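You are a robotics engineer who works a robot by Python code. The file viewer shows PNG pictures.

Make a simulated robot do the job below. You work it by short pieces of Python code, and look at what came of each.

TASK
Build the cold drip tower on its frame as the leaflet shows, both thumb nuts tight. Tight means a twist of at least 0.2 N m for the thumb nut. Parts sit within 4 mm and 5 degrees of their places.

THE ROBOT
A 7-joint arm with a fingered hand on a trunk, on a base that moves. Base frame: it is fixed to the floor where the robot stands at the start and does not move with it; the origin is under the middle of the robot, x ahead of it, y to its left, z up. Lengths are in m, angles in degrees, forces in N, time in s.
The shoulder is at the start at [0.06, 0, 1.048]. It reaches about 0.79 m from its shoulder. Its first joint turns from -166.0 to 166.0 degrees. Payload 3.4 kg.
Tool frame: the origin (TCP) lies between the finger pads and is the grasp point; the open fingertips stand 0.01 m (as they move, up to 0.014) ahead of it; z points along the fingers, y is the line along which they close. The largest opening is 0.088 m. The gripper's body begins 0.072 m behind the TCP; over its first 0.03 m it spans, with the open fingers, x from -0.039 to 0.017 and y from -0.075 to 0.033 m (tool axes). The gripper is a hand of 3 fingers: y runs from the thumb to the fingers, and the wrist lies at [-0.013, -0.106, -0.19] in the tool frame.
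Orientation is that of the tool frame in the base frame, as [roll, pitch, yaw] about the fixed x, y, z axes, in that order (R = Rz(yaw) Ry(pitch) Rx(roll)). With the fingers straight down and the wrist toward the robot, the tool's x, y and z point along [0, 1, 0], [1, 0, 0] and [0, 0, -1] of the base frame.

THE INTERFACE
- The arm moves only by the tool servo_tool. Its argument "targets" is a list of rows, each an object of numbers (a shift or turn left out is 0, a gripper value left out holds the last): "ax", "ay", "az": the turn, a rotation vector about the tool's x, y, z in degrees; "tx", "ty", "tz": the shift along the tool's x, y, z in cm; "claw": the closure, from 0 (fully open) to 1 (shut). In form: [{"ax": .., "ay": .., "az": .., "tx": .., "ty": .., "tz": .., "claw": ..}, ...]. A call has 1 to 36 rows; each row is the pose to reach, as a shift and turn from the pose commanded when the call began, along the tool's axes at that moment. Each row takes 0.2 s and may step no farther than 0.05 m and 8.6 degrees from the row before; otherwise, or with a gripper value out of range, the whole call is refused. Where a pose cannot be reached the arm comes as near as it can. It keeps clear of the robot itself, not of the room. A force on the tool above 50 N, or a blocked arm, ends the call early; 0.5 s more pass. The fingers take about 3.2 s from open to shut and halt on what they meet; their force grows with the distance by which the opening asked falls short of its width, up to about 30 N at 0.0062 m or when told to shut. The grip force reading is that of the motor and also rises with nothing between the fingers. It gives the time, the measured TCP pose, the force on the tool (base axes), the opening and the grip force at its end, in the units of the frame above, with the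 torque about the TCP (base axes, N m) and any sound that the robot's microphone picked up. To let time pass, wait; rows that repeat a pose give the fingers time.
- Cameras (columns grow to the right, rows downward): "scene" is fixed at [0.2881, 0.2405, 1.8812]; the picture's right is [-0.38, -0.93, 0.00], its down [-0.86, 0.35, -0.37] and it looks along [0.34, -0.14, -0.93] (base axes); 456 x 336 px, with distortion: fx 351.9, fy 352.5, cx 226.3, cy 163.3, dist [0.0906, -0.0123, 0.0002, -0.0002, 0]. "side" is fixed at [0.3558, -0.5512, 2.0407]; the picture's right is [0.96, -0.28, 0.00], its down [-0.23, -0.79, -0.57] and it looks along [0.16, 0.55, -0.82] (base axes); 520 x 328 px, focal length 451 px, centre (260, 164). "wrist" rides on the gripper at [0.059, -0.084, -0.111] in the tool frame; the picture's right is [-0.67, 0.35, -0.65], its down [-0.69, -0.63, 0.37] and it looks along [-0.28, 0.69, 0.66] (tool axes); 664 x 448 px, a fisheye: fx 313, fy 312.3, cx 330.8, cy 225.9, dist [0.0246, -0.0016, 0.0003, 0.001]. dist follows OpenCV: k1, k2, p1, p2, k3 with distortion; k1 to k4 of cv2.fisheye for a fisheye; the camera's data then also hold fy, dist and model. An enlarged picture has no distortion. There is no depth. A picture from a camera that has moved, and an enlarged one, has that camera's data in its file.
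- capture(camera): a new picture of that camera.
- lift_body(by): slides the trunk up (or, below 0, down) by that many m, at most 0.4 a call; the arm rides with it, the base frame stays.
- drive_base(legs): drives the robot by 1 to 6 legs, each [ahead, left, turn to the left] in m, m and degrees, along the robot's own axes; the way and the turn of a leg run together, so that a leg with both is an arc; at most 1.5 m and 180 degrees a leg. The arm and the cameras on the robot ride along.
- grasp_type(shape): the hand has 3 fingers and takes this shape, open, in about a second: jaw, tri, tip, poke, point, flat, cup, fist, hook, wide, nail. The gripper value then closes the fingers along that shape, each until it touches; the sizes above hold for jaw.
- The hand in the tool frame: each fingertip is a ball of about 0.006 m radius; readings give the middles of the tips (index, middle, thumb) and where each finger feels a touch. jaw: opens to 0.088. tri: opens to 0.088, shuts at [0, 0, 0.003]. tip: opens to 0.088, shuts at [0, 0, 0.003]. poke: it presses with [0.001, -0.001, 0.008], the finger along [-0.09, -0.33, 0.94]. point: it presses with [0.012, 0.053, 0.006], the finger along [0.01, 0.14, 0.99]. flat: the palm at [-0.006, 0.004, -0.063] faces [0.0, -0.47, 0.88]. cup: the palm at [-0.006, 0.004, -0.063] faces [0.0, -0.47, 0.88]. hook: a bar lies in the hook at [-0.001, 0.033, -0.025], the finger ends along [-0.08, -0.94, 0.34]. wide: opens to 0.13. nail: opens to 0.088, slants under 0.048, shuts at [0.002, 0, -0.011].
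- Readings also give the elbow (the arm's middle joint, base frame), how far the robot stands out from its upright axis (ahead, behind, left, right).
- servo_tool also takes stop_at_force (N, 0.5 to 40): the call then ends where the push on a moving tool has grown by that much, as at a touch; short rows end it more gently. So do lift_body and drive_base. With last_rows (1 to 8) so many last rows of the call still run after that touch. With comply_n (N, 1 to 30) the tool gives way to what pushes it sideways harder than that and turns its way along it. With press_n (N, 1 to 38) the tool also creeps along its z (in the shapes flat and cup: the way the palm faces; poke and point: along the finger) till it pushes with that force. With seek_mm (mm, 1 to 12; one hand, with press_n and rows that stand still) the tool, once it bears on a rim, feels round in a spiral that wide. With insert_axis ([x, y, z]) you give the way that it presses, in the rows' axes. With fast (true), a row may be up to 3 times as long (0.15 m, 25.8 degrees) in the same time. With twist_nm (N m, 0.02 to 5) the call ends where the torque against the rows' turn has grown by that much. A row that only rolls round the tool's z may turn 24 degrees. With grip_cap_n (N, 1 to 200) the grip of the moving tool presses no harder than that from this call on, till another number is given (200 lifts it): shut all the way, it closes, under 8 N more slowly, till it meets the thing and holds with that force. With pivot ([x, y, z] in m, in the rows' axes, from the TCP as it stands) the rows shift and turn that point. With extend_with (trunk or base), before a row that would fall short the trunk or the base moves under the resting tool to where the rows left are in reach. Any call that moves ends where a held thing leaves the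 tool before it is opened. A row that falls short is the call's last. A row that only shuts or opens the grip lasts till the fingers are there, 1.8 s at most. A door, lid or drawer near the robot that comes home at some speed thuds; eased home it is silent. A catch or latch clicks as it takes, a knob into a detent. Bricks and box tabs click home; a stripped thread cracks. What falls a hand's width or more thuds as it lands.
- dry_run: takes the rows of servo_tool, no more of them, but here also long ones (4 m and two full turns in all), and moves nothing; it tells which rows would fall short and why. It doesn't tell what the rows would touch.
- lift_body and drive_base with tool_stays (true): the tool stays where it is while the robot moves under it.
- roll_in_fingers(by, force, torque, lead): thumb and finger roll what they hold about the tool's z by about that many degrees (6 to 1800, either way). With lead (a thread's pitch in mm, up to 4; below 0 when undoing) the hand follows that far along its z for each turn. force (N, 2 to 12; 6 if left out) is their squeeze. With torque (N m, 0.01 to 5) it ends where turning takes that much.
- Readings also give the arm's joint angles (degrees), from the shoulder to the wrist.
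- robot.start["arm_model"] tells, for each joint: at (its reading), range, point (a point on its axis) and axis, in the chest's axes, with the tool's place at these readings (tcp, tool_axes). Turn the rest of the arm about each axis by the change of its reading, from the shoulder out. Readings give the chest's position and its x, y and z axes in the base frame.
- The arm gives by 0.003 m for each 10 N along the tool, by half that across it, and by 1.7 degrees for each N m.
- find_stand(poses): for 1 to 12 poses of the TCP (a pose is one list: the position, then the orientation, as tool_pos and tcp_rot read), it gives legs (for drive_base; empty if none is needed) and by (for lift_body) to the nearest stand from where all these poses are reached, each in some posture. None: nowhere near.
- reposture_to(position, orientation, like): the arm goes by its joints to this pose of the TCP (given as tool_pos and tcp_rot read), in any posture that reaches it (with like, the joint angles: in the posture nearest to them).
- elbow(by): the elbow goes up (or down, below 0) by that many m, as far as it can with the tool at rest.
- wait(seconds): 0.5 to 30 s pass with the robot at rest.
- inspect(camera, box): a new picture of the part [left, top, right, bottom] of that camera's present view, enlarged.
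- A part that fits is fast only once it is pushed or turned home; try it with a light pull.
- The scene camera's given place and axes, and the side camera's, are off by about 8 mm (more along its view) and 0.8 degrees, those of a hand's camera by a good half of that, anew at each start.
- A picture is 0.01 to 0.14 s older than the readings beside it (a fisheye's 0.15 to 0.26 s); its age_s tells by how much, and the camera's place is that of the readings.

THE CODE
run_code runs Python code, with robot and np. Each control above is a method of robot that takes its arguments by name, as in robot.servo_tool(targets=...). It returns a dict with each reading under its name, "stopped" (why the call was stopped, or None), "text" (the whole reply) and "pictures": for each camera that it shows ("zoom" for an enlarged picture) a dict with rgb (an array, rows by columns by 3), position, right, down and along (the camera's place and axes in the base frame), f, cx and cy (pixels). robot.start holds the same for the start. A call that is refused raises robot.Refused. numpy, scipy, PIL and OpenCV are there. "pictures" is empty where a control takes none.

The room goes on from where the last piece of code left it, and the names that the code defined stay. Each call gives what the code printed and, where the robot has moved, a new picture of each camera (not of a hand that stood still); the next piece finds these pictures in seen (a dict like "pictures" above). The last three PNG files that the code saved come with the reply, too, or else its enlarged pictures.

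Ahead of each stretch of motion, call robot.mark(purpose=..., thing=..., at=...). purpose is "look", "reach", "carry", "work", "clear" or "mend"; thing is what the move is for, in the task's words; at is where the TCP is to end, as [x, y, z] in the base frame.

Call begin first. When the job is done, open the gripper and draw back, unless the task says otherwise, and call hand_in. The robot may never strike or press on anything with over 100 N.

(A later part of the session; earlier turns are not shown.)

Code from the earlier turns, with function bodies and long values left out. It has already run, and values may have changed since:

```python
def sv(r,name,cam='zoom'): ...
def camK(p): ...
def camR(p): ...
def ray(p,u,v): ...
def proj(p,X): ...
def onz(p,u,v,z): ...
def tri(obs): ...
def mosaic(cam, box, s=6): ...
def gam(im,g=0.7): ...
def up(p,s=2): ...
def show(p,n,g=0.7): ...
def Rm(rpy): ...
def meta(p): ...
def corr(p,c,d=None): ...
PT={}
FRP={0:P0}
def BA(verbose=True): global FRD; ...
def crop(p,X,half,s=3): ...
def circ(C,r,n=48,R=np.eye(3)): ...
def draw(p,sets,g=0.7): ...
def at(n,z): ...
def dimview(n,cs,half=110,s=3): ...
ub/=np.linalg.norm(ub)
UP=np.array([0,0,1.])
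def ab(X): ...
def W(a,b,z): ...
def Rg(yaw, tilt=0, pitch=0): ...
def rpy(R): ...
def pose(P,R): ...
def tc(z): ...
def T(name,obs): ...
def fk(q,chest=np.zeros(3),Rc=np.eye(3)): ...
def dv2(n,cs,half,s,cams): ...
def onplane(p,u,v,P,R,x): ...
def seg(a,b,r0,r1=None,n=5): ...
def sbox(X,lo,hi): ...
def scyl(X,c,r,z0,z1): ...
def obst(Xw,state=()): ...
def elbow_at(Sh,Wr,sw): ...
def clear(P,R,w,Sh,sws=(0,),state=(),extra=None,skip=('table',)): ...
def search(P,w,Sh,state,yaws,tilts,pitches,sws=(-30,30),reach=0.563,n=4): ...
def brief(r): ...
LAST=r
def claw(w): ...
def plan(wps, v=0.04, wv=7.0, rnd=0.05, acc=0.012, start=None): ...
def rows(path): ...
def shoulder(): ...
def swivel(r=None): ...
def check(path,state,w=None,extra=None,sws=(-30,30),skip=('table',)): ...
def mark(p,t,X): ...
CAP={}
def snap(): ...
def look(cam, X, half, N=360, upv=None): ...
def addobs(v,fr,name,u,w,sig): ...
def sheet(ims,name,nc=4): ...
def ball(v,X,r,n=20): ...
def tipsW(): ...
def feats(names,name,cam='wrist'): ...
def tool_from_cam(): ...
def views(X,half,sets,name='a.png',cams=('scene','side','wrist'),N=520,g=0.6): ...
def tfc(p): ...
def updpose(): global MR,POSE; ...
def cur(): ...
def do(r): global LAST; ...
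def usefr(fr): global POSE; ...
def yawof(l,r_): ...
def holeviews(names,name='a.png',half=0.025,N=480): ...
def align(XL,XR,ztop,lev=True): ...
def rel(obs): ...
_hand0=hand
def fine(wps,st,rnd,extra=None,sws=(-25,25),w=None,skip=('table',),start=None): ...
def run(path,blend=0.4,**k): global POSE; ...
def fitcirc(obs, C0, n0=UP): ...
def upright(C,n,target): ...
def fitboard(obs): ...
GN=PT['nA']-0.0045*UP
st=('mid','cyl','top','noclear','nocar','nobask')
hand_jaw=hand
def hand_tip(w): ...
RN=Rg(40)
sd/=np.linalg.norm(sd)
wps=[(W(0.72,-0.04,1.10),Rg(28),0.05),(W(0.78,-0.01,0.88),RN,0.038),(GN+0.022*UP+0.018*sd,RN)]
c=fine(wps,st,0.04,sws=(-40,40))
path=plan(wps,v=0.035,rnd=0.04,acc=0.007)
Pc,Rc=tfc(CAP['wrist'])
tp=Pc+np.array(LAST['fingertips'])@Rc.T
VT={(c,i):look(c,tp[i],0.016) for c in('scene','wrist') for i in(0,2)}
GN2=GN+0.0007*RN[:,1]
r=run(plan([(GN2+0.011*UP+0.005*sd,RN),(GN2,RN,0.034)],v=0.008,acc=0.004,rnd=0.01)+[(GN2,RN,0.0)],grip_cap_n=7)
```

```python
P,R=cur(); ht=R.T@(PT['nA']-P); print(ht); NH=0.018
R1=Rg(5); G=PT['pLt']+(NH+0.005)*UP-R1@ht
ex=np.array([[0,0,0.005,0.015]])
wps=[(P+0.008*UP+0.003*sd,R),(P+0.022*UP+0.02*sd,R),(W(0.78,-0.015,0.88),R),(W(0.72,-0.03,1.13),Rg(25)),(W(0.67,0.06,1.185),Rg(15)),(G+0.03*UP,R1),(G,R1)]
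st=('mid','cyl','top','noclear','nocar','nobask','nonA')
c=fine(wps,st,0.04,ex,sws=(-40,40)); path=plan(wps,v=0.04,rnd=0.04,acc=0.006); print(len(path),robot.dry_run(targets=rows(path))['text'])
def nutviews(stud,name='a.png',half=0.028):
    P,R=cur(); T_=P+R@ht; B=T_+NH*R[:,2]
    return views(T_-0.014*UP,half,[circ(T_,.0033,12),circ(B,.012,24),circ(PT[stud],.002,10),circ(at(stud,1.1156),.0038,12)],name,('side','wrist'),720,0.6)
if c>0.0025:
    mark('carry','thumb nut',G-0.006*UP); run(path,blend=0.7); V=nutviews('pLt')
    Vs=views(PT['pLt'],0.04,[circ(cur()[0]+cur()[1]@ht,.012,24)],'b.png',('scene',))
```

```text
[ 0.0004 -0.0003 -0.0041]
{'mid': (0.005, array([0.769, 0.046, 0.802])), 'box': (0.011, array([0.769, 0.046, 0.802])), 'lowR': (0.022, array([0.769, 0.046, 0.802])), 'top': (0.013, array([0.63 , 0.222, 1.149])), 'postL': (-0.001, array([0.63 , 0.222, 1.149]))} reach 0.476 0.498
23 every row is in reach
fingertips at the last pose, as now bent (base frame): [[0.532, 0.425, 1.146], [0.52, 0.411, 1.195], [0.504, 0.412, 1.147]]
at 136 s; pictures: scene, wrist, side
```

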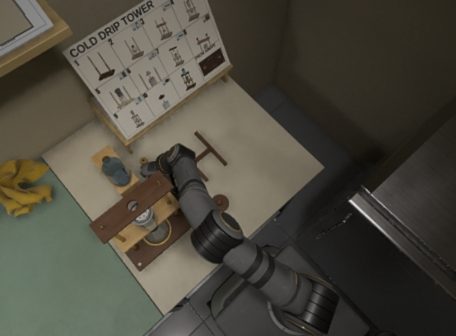

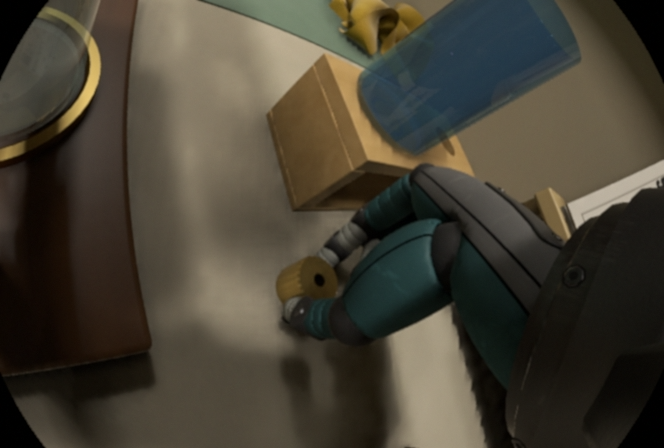

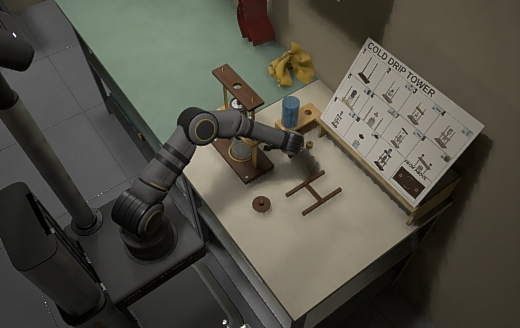

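```python
mark('carry','thumb nut',G-0.006*UP); run(path,blend=0.7); V=nutviews('pLt')
Vs=views(PT['pLt'],0.04,[circ(cur()[0]+cur()[1]@ht,.012,24)],'b.png',('scene',))
```

```text
stop: None | ab [0.6319 0.2218 1.1501] rot [-179.9, -0.2, 115.1] F [0.6, -0.6, -0.5] T [-0.05, 0.03, -0.01] w 0.0192 g 7.0
   q [-97.4, 30.7, -91.5, 82.1, 27.3, 60.7, 6.3] elbow [0.2318 0.1223 1.273 ] chest [ 0.1552 -0.0135  1.0465] 20.5 t 141.0
    {'touch': [[0.0005, 0.0106, 0.0027], None, [0.0009, -0.0127, 0.0025]], "joints allow a turn about the tool's z of": [70.0, -110.0]}
   swivel 40 est [0.6312 0.2215 1.1506] [180.    -0.1  115.03]
   err mm [ 1.6 -0.5  2.1] deg [0.1  0.01 0.4 ]
at 141 s; pictures: scene, wrist, side, a.png, b.png
```

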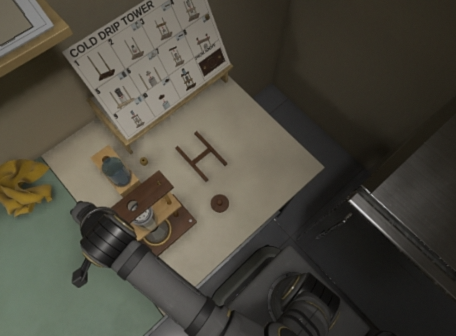

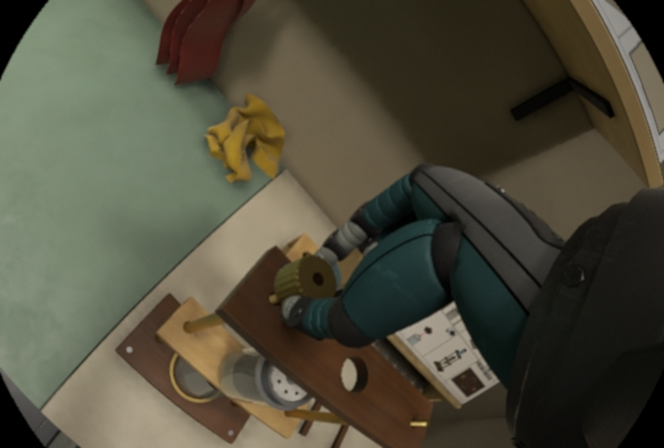

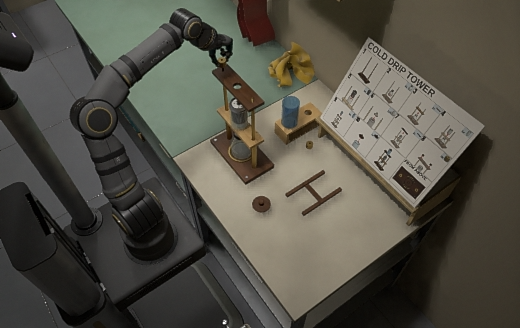

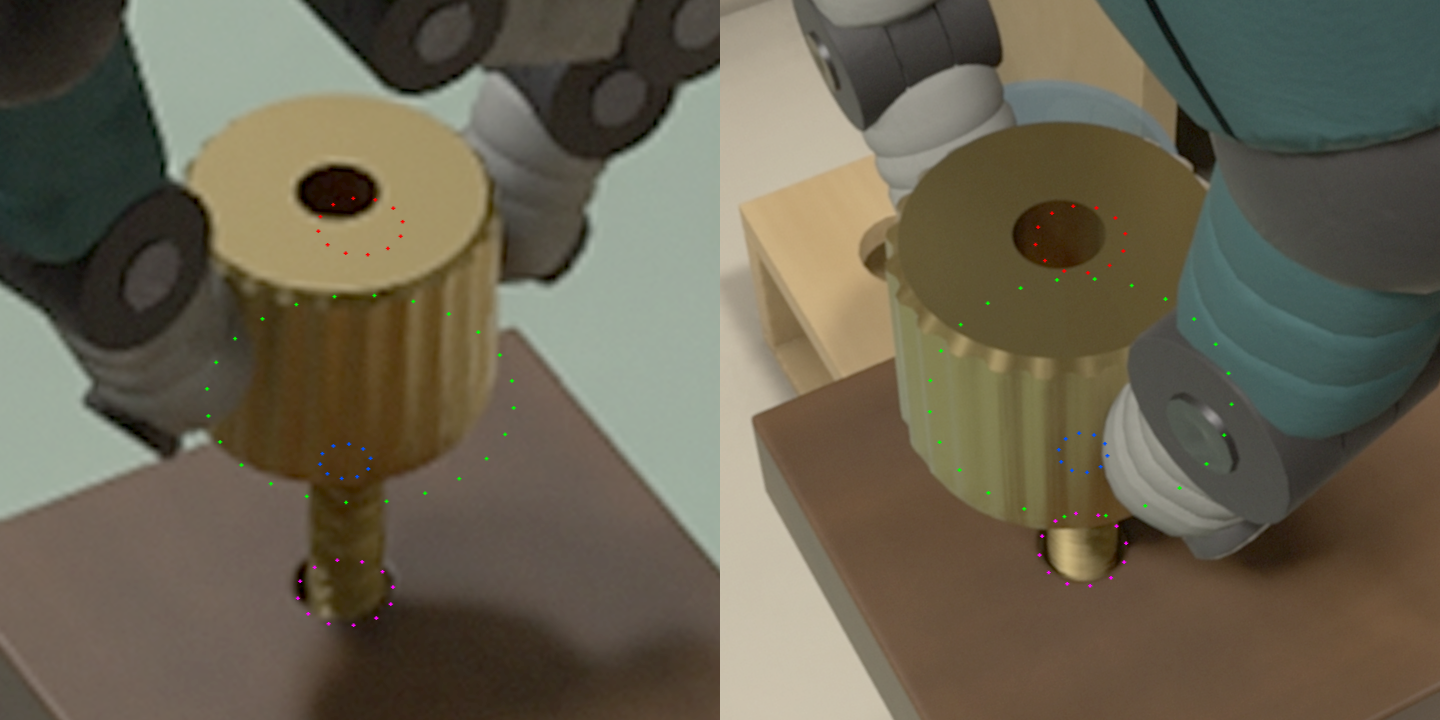

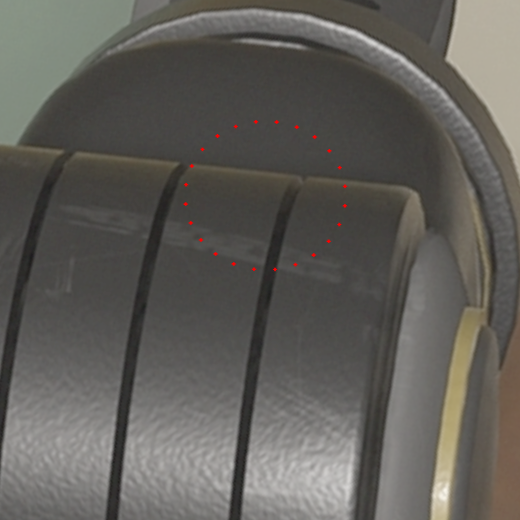

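```python
vs,vw=V['side'],V['wrist']
Tn,e=tri([(vs,338,190),(vw,339,233)]); print(ab(Tn-PT['pLt'])*1000,e)
for h in(0.018,0.019,0.02):
    o=[(vs,338,190,0,0),(vw,339,233,0,0),(vs,345,484,.0115,-h),(vs,497,360,.0122,-h+.002),(vw,350,529,.0115,-h),(vw,177,380,.0124,-h+.002)]
    C,n=fitcirc(o,Tn); print(ab(C-h*n-PT['pLt'])*1000)
P,R=cur(); print(R.T@(C-P),LAST['fingertips'])
```

```text
[ 0.3895  1.7243 26.8667] [9.361742229508802e-06, 9.361742229617293e-06]
centre [0.6298 0.2242 1.1554] axis [ 0.0238 -0.0133  0.9996] tilt 1.56 res [ 3.5 10.2 -1.1  8.3 11.6  4.4  9.2  2.9]
[0.2379 1.9188 7.7193]
centre [0.6297 0.2242 1.1558] axis [ 0.0068 -0.0144  0.9999] tilt 0.91 res [ 2.3  5.9 -0.8  4.9  6.9  2.8  5.6  2. ]
[0.4403 1.9772 7.1816]
centre [0.6296 0.2242 1.1563] axis [-0.0108 -0.0166  0.9998] tilt 1.14 res [ 0.8  1.9 -0.3  1.7  2.2  1.1  2.1  0.7]
[0.6713 2.0551 6.6367]
[ 0.0026 -0.0008 -0.0063] [[0.0009, 0.014, 0.0024], [-0.008, -0.0017, -0.049], [0.0014, -0.0167, 0.0022]]
at 141 s; pictures: none, as the robot has not moved
```

```python
NH=0.020; P,R=cur(); ht=R.T@(C-P); B=C-NH*n; G=P+(PT['pLt']-B)
mark('carry','thumb nut',G-0.002*UP)
run(plan([(G+0.0025*UP,R)],v=0.003,acc=0.003),blend=0.3); V=nutviews('pLt')
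```

```text
stop: None | ab [0.6291 0.22   1.1457] rot [-179.9, -0.2, 115.1] F [0.7, 0.6, -0.9] T [0.02, 0.01, 0.05] w 0.0192 g 6.6
   q [-98.8, 30.4, -92.3, 83.9, 27.0, 59.5, 6.1] elbow [0.2282 0.1216 1.2735] chest [ 0.1552 -0.0135  1.0464] 20.5 t 142.0
    {'touch': [[0.0016, 0.0113, 0.0036], None, [0.0012, -0.014, 0.0028]], "joints allow a turn about the tool's z of": [70.0, -110.0]}
   swivel 40 est [0.6294 0.2194 1.1459] [-179.97   -0.07  115.05]
   err mm [-0.6 -0.2 -0. ] deg [0.01 0.04 0.18]
at 142 s; pictures: scene, wrist, side, a.png
```

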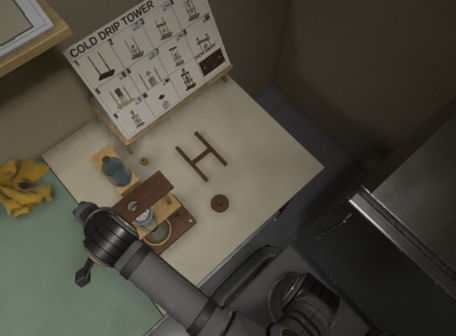

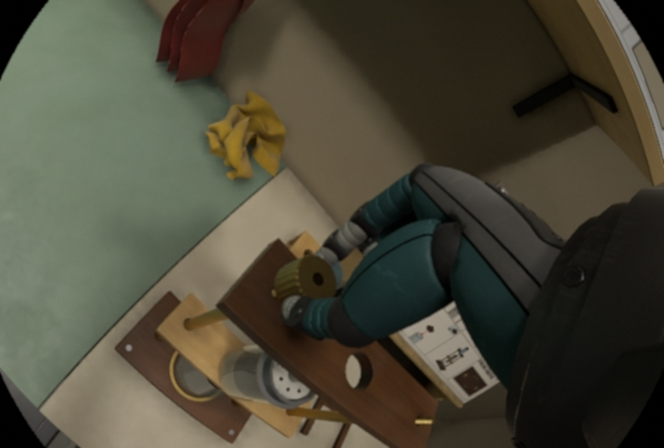

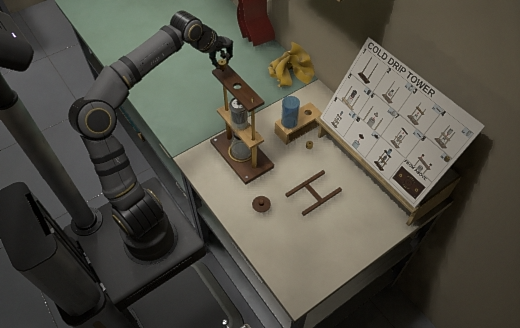

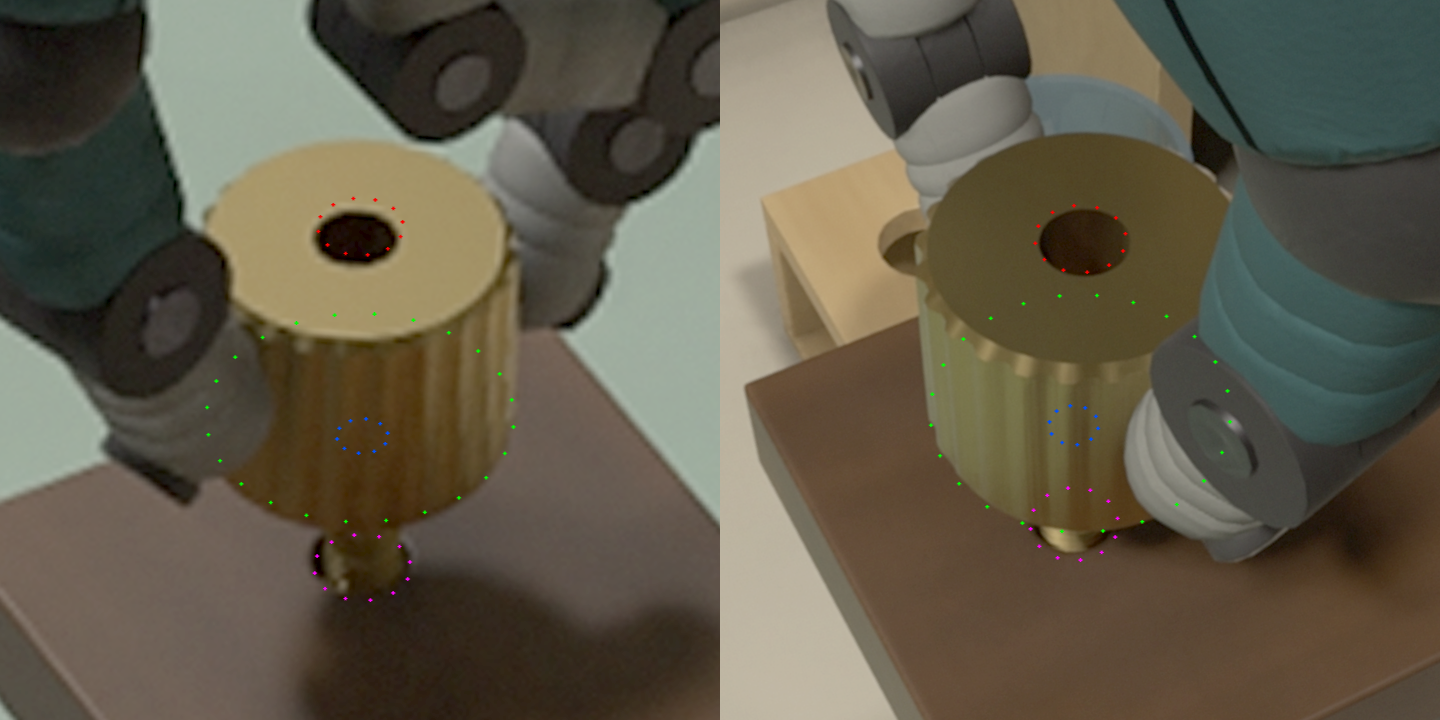

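```python
vs,vw=V['side'],V['wrist']
Tn,e=tri([(vs,357,238),(vw,366,249)]); B=Tn-NH*n; print(ab(Tn-PT['pLt'])*1000,ab(B-PT['pLt'])*1000,e)
P,R=cur(); G=P+(PT['pLt']-B)
run([(G+0.0005*UP,R,None)]+plan([(G-0.007*UP,R)],v=0.001,acc=0.001,start=(G+0.0005*UP,R)),stop_at_force=3); print('sunk',(G-cur()[0])[2]); V=nutviews('pLt')
```

```text
[-0.8217 -0.6626 21.6198] [-0.6058 -0.3303  1.6237] [2.4279966717473317e-05, 2.427996671718801e-05]
stop: stopped in row 6: the force on the tool changed by as much as was asked; the commanded pose now lies on the row's line, as far along as the tool got | ab [0.6301 0.2202 1.1433] rot [-179.9, -0.2, 115.1] F [0.2, 0.8, -1.0] T [0.02, -0.03, 0.05] w 0.0196 g 6.9
   q [-99.1, 30.5, -92.2, 84.5, 27.0, 59.0, 6.2] elbow [0.2279 0.1218 1.2725] chest [ 0.1553 -0.0136  1.0464] 20.5 t 143.8
    {'touch': [[0.0012, 0.0103, 0.0029], None, [0.0009, -0.0137, 0.002]], "joints allow a turn about the tool's z of": [70.0, -110.0], 'stopped in row 6': "the force on the tool changed by as much as was asked; the commanded pose now lies on the row's line, as far along as the tool got"}
   swivel 40 est [0.6293 0.2198 1.1436] [-180.     -0.13  115.1 ]
   err mm [-1.2 -0.1  6.4] deg [ 0.07 -0.01  0.12]
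sunk 0.0006490127873897134
at 144 s; pictures: scene, wrist, side, a.png
```

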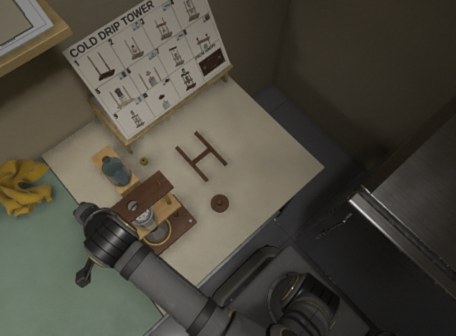

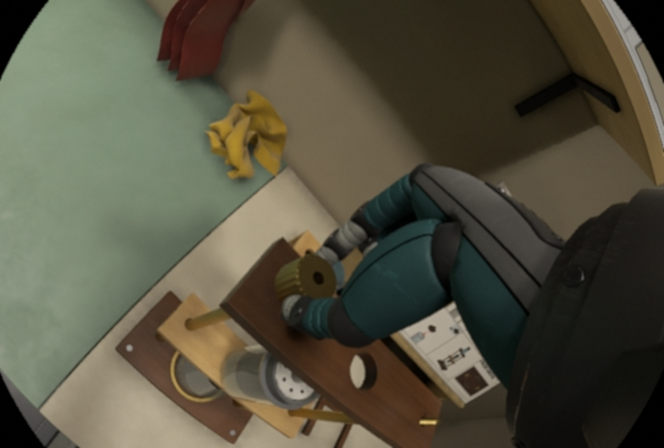

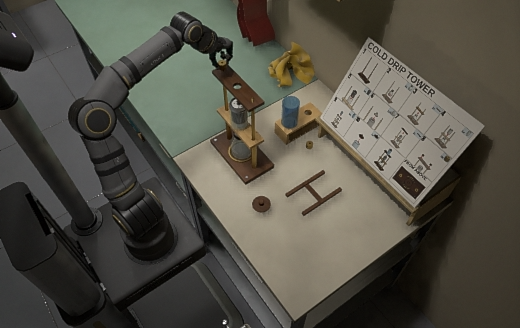

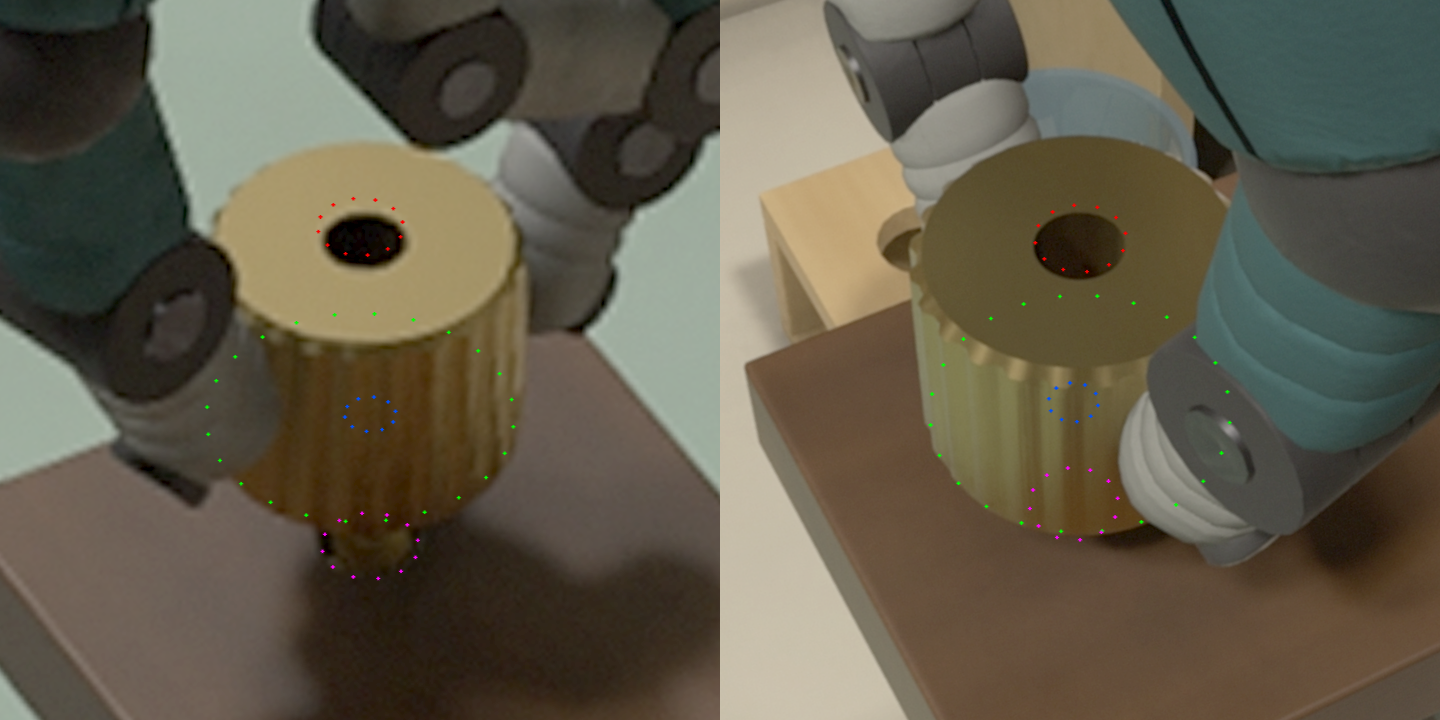

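```python
mark('work','thumb nut',cur()[0]-0.0125*UP)
r=do(robot.roll_in_fingers(by=360,lead=1.0,force=6)); print(r['text'].split('\n')[0],r['fingertips'])
def nutv(stud,name='a.png'):
    return views(at(stud,1.132),0.028,[[at(stud,1.1356+0.002*k) for k in range(8)],circ(at(stud,1.1156),.012,24)],name,('side','wrist'),720,0.6)
V=nutv('pLt')
```

```text
stop: None | ab [0.63   0.2197 1.1432] rot [-179.9, -0.2, 115.1] F [0.5, -0.9, 0.3] T [-0.01, 0.01, 0.02] w 0.0284 g 0.2
   q [-99.0, 30.4, -92.2, 84.5, 27.0, 59.0, 6.2] elbow [0.2272 0.1202 1.2715] chest [ 0.1551 -0.0136  1.0464] 20.5 t 164.2
    {'fingers rolled': 357.0, 'strokes': 10}
   swivel 40 est [0.6292 0.2194 1.1435] [-179.99   -0.14  115.1 ]
t: 164.2 [[0.0069, 0.0182, 0.0043], [-0.0077, -0.0024, -0.042], [-0.0053, -0.02, 0.002]]
at 164 s; pictures: scene, wrist, side, a.png
```

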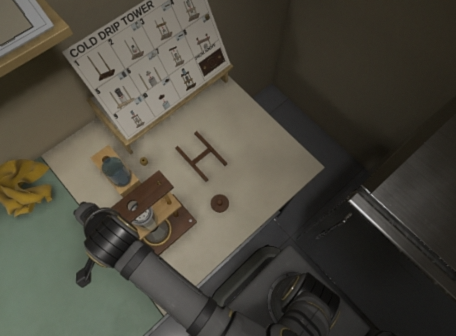

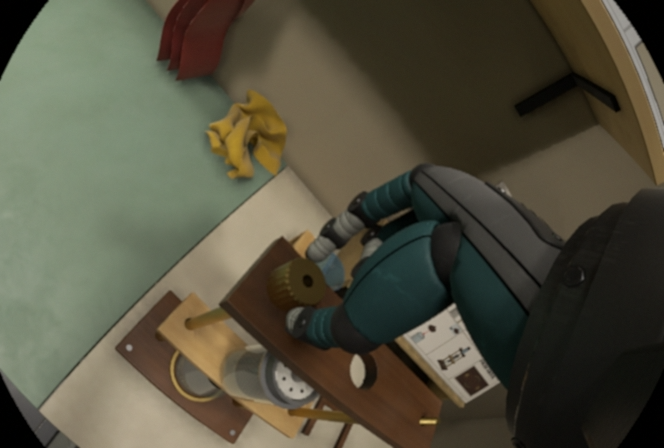

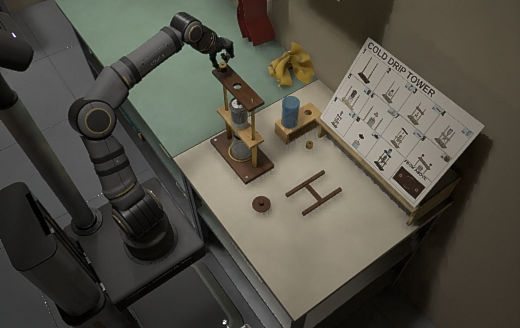

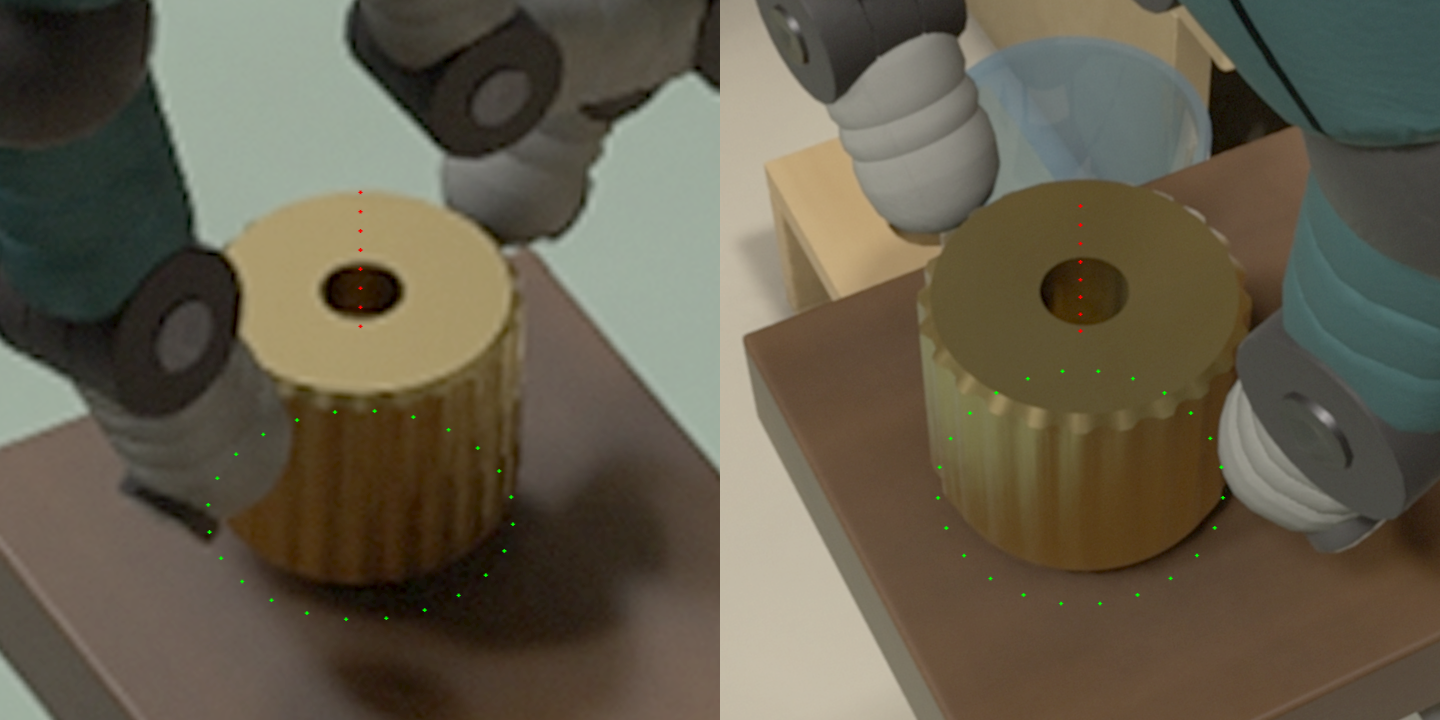

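```python
vs,vw=V['side'],V['wrist']; P,R=cur()
I_,e1=tri([(vs,515,172),(vw,205,160)]); T_,e2=tri([(vs,208,440),(vw,585,445)]); N_,e3=tri([(vs,362,290),(vw,364,290)])
print(R.T@(I_-N_),R.T@(T_-N_),R.T@((I_+T_)/2-N_),e1,e2,e3); print(R.T@(I_-P),R.T@(T_-P),ab(N_-PT['pLt']))
```

```text
[ 0.0037  0.0172 -0.0009] [-0.0062 -0.0191  0.0014] [-0.0013 -0.001   0.0003] [0.0002885081281864983, 0.0002885081281864502] [0.0003381177572093335, 0.0003381177572093255] [0.00015941864636821203, 0.00015941864636810553]
[0.0063 0.0174 0.0027] [-0.0036 -0.0189  0.0051] [ 0.     -0.0004  0.0102]
at 164 s; pictures: none, as the robot has not moved
```

```python
P,R=cur(); G=P+R@np.array([0.001,0.0008,0.008])
mark('work','thumb nut',G-0.004*UP)
run(plan([(G,R)],v=0.004,acc=0.004))
r=do(robot.roll_in_fingers(by=1800,lead=1.0,force=6,torque=0.28)); print(r['text'])
V=nutv('pLt')
```

```text
stop: None | ab [0.6298 0.2211 1.1353] rot [180.0, -0.1, 115.1] F [0.0, 0.7, -0.1] T [0.01, 0.0, -0.02] w 0.0269 g 0.0
   q [-99.0, 30.8, -91.6, 85.7, 27.3, 57.6, 6.2] elbow [0.2295 0.121  1.2699] chest [ 0.1552 -0.0135  1.0464] 20.5 t 165.3
    {"joints allow a turn about the tool's z of": [70.0, -110.0]}
   swivel 39 est [0.6296 0.2215 1.1349] [179.97  -0.09 115.08]
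   err mm [-0.3  1.  -0.6] deg [-0.04 -0.05 -0.02]
stop: None | ab [0.6344 0.2254 1.1321] rot [179.6, -0.2, 65.3] F [0.0, -0.3, 0.7] T [0.0, -0.03, 0.03] w 0.0456 g 0.0
   q [-78.7, 40.1, -70.2, 60.7, 4.1, 84.9, 65.5] elbow [0.2801 0.1565 1.2378] chest [ 0.1551 -0.0134  1.0465] 20.5 t 237.5
    {'mean force': [3.74, 3.51, -0.08], 'fingers rolled': 1032.0, 'strokes': 24}
   swivel 47 est [0.6342 0.2261 1.1321] [179.61  -0.2   65.31]
t: 237.5
tool_pos: [0.5218, 0.4255, 1.1321]
tcp_rot: [179.6, -0.2, 65.3]
wrist_force: [0.0, -0.3, 0.7]
mean force: [3.74, 3.51, -0.08]
ft_torque: [0.0, -0.03, 0.03]
width: 0.0456
grip_force: 0.0
shape: tip
fingertips: [[-0.0002, 0.0301, 0.0037], [-0.0077, -0.003, -0.0399], [0.0002, -0.0288, 0.0026]]
joint angles: [-78.7, 40.1, -70.2, 60.7, 4.1, 84.9, 65.5]
elbow: [0.2112, 0.2415, 1.2378]
trunk travel left (down, up): [-0.52, 0.07]
robot x, y, heading: [0.1528, 0.0389, 20.5]
stands out: [0.52, 0.269, 0.368, 0.277]
chest position: [0.1506, 0.0395, 1.0465]
chest axes: [[0.9372, 0.3488, 0.0004], [-0.3488, 0.9372, -0.0012], [-0.0008, 0.001, 1.0]]
fingers rolled: 1032.0
strokes: 24
at 238 s; pictures: scene, wrist, side, a.png
```

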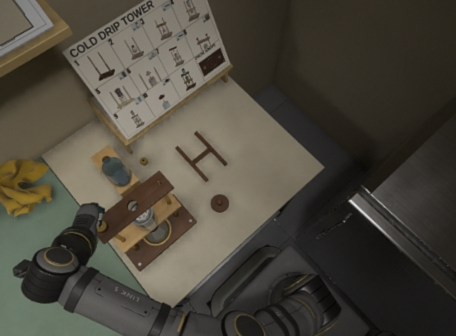

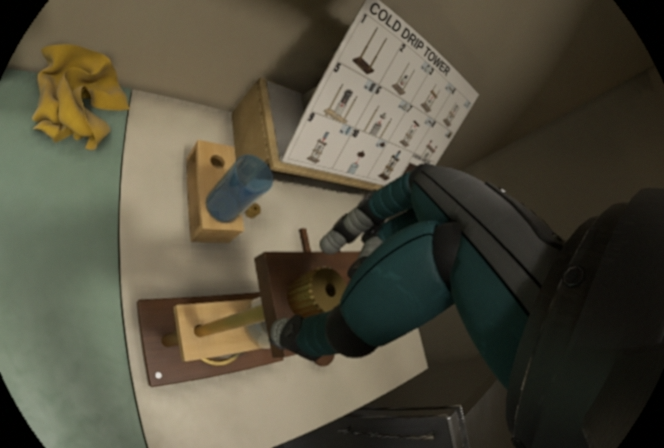

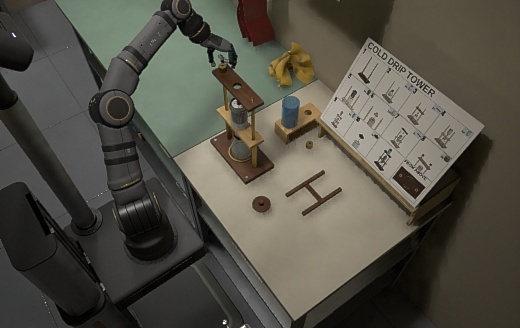

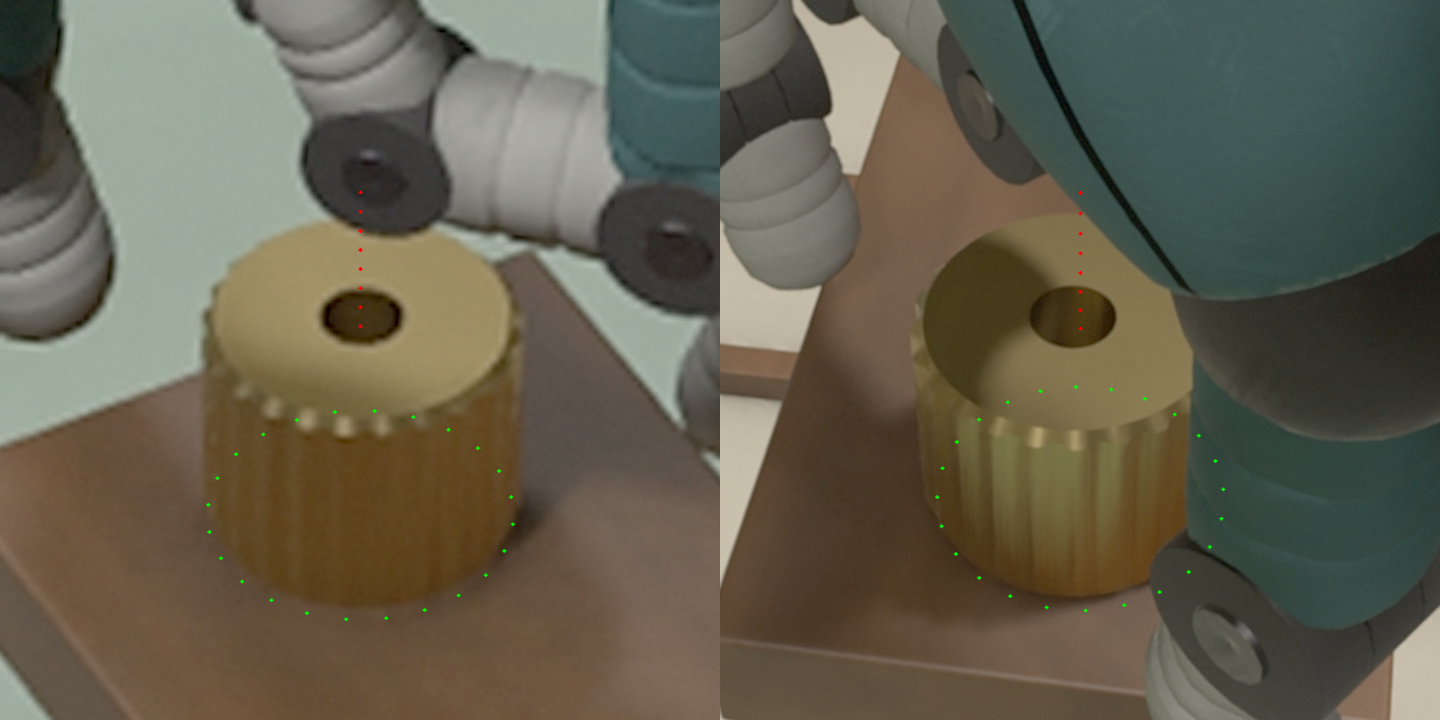

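```python
P,R=cur(); R1=Rg(12)
AXL=W(0.6297,0.2212,0)   # nut axis as the arm's readings see it
G=AXL+1.131*UP-R1@np.array([-0.001,-0.0008,0])
mark('mend','thumb nut',G)
run(plan([(P+0.012*UP,R),(G+0.018*UP,R1)],v=0.02,wv=8,acc=0.01,rnd=0.01))
do(robot.grasp_type(shape='tri')); hand=hand_jaw
r=run(plan([(G+0.012*UP,R1,0.05),(G,R1,0.036)],v=0.002,acc=0.002,rnd=0.002)); print(r['fingertips'])
V=nutv('pLt')
```

```text
stop: None | ab [0.6309 0.2224 1.1505] rot [179.6, 0.0, 121.9] F [0.1, -0.6, -0.1] T [0.0, -0.01, 0.03] w 0.0456 g 0.0
   q [-85.1, 10.8, -61.3, 83.7, -0.1, 54.6, 15.9] elbow [0.2499 0.049  1.2986] chest [ 0.1552 -0.0137  1.0465] 20.5 t 239.8
    {"joints allow a turn about the tool's z of": [80.0, -100.0]}
   swivel 13 est [0.6303 0.2226 1.15  ] [179.56   0.01 121.88]
   err mm [0.  0.2 1. ] deg [ 0.08 -0.44  0.24]
stop: None | ab [0.631  0.2223 1.1506] rot [179.6, -0.1, 121.8] F [0.2, 0.5, -0.1] T [0.0, 0.0, -0.01] w 0.081 g 0.0
   q [-85.0, 10.8, -61.3, 83.7, -0.1, 54.6, 16.0] elbow [0.2499 0.049  1.2986] chest [ 0.1552 -0.0137  1.0465] 20.5 t 240.7
   swivel 13 est [0.6303 0.2226 1.1501] [179.55  -0.08 121.78]
stop: None | ab [0.6295 0.222  1.1287] rot [-179.8, 0.0, 121.9] F [-0.5, -0.2, 0.4] T [0.03, 0.01, 0.01] w 0.0358 g 0.1
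   q [-85.3, 10.5, -60.9, 87.5, -0.5, 51.6, 16.7] elbow [0.2532 0.0455 1.3016] chest [ 0.1552 -0.0137  1.0465] 20.5 t 243.5
    {"joints allow a turn about the tool's z of": [80.0, -110.0]}
   swivel 10 est [0.6303 0.2217 1.1294] [-179.82   -0.06  121.79]
   err mm [ 0.  -0.7 -1.6] deg [0.02 0.19 0.15]
[[0.007, 0.0244, 0.003], [-0.0079, 0.0242, 0.0027], [-0.0009, -0.0228, 0.0017]]
at 244 s; pictures: scene, wrist, side, a.png
```

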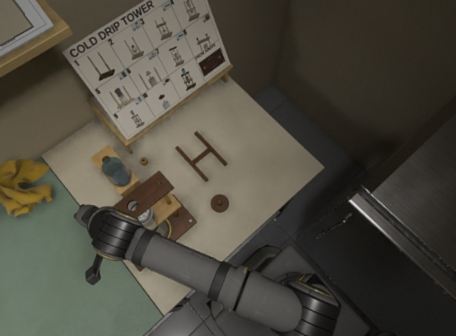

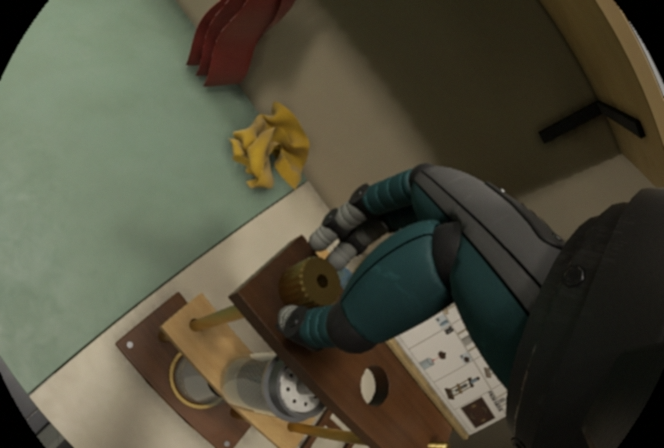

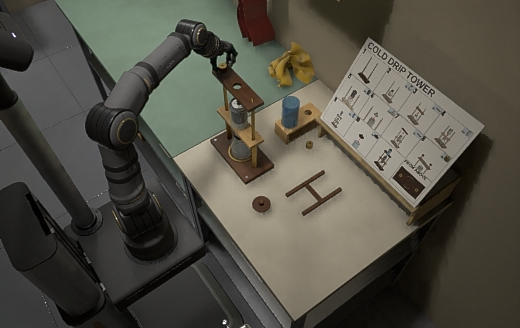

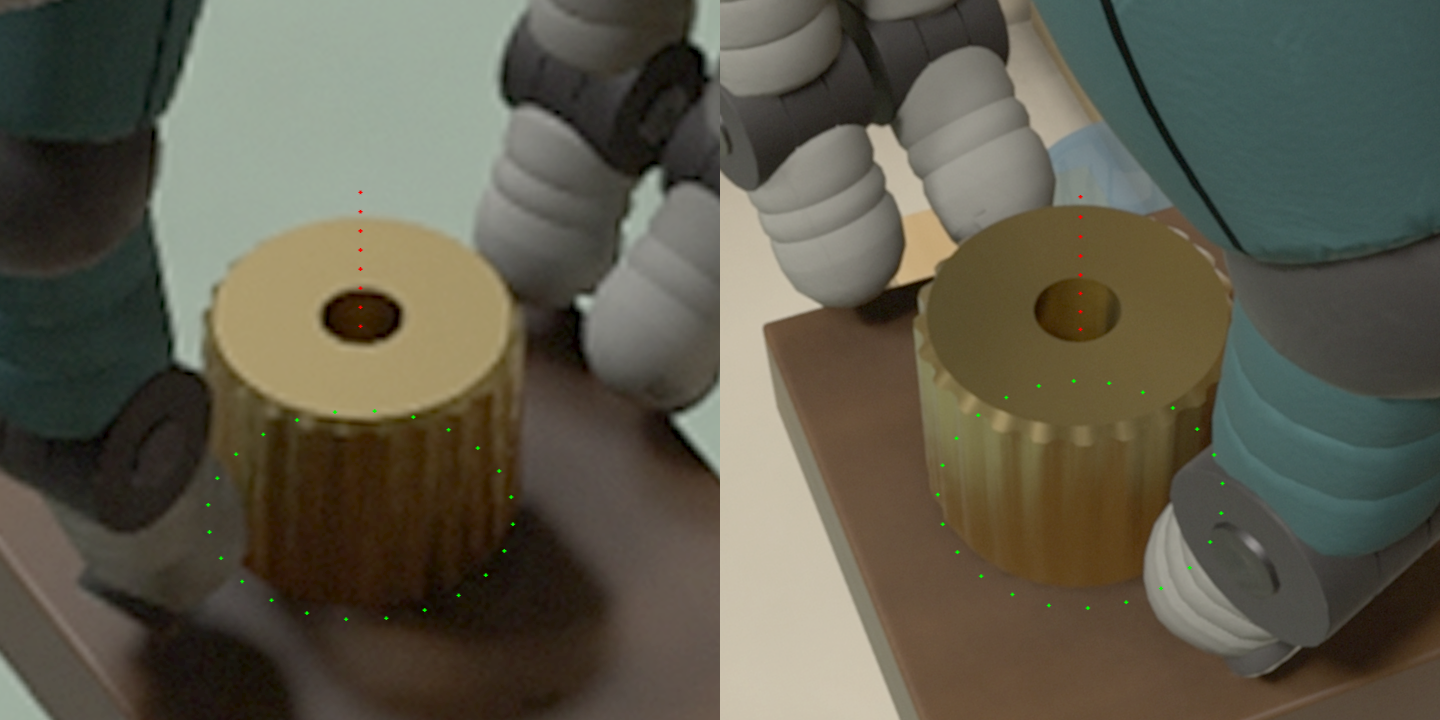

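```python
vs,vw=V['side'],V['wrist']; P,R=cur()
pts=[tri([(vs,*a),(vw,*b)]) for a,b in[((548,235),(113,237)),((657,340),(265,178)),((170,535),(505,570)),((361,316),(357,310))]]
for X,e in pts[:3]: print(R.T@(X-pts[3][0]),np.round(e,4))
d=np.mean([R.T@(X-pts[3][0])-f for (X,e),f in zip(pts[:3],np.array(LAST['fingertips']))],0); print('tcp rel nut top',d)
G=P+R@np.array([0.0005-d[0],0.0002-d[1],0.0055-d[2]]); print(ab(G-P))
if np.linalg.norm(G-P)<0.004:
    mark('work','thumb nut',G)
    r=run([(G,R,0.032),(G,R,0.0),(G,R,0.0),(G,R,0.0)],grip_cap_n=24); print(r['fingertips'])
    V=nutv('pLt'); VA=V
```

```text
[0.0069 0.0263 0.0109] [0.0012 0.0012]
[-0.0078  0.0248  0.0109] [0.0014 0.0014]
[ 0.     -0.0196  0.0113] [0.0004 0.0004]
tcp rel nut top [0.0003 0.0019 0.0085]
[-0.0017 -0.0002  0.003 ]
stop: None | ab [0.6279 0.2211 1.1331] rot [-179.9, -0.1, 121.7] F [-1.8, -1.1, 0.7] T [-0.01, 0.0, -0.03] w 0.0163 g 23.7
   q [-85.9, 9.9, -61.0, 87.2, -1.4, 52.3, 17.3] elbow [0.25   0.0449 1.3002] chest [ 0.1551 -0.0137  1.0464] 20.5 t 245.9
    {'mean force': [-1.25, -0.26, -0.07], 'touch': [[0.006, 0.0112, 0.0028], [-0.007, 0.0114, 0.0024], [0.0002, -0.0118, 0.0022]], "joints allow a turn about the tool's z of": [80.0, -100.0]}
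   swivel 11 est [0.6277 0.2207 1.1329] [-179.88   -0.07  121.69]
   err mm [-0.9 -1.2 -0.5] deg [ 0.03  0.02 -0.03]
[[0.007, 0.014, 0.0032], [-0.0077, 0.0141, 0.0027], [0.0012, -0.0155, 0.0022]]
at 246 s; pictures: scene, wrist, side, a.png
```

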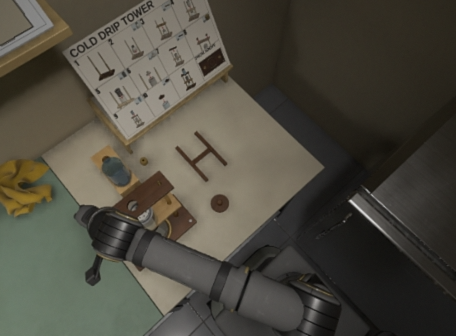

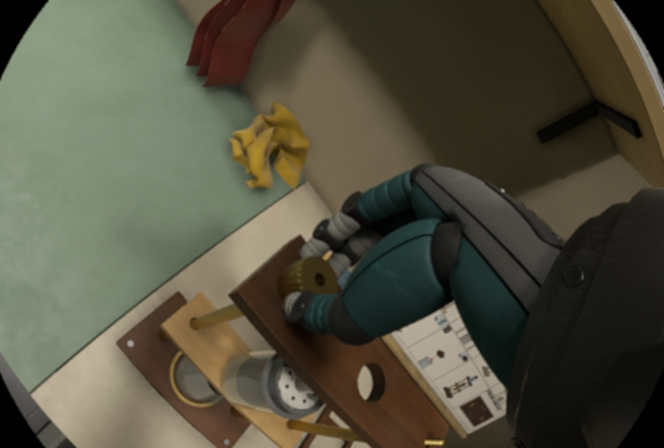

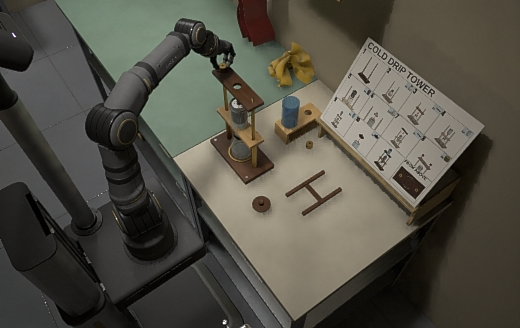

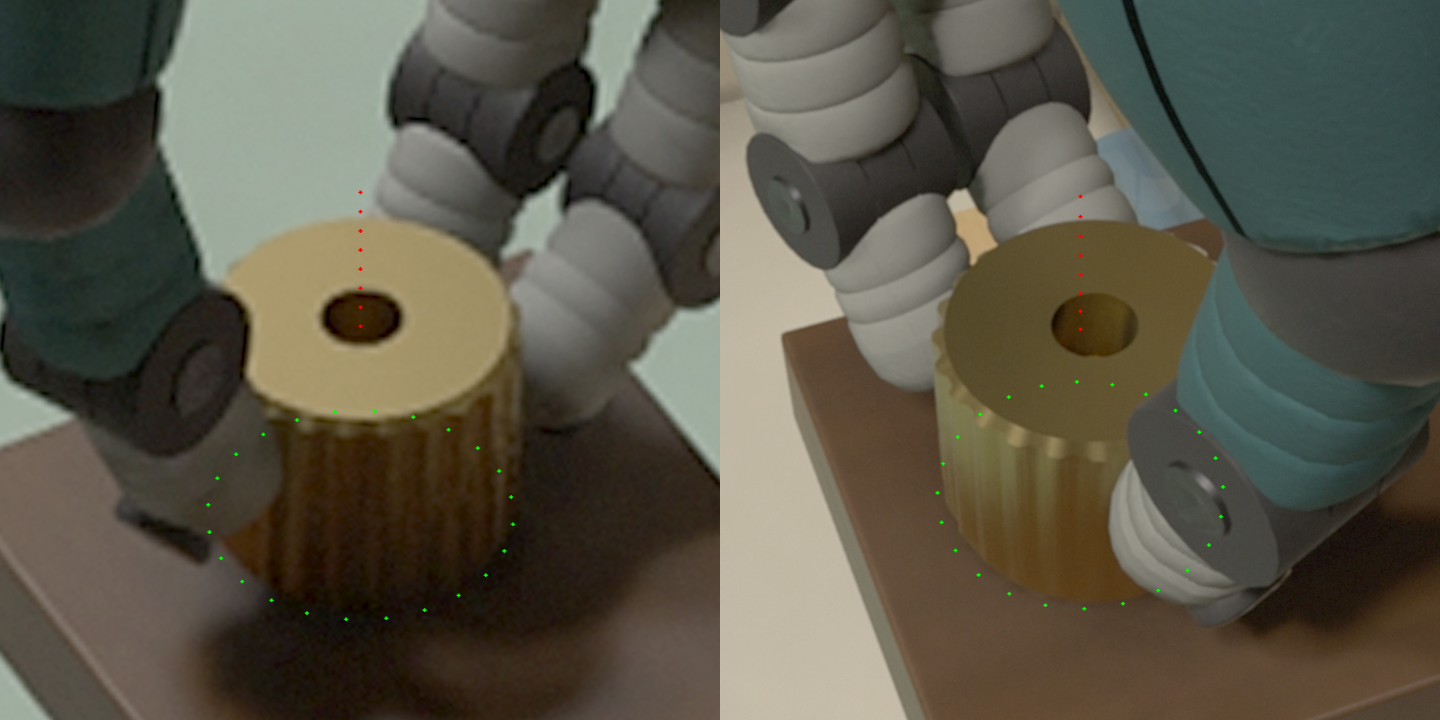

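```python
r=do(robot.servo_tool(targets=[{'az':2.5*(i+1)} for i in range(26)],twist_nm=0.3)); print(r['fingertips'])
V=nutv('pLt')
```

```text
stop: stopped in row 19: the torque grew by the amount asked; the commanded pose is now the measured one | ab [0.6296 0.2236 1.1328] rot [-180.0, 0.1, 80.3] F [-0.7, 1.7, 0.1] T [0.0, 0.01, 0.22] w 0.0149 g 23.9
   q [-86.3, 30.6, -70.0, 72.4, -1.0, 73.1, 55.4] elbow [0.2543 0.1274 1.2659] chest [ 0.1556 -0.0142  1.0459] 20.5 t 252.5
    {'touch': [[0.0061, 0.0095, 0.0032], [-0.0061, 0.0118, 0.0044], [0.0008, -0.0116, 0.0021]], "joints allow a turn about the tool's z of": [40.0, -150.0], 'stopped in row 19': 'the torque grew by the amount asked; the commanded pose is now the measured one'}
   swivel 35 est [0.63   0.2233 1.1328] [-179.97    0.04   80.39]
[[0.0078, 0.0125, 0.0033], [-0.0078, 0.0152, 0.0039], [0.0007, -0.0156, 0.0017]]
at 252 s; pictures: scene, wrist, side, a.png
```

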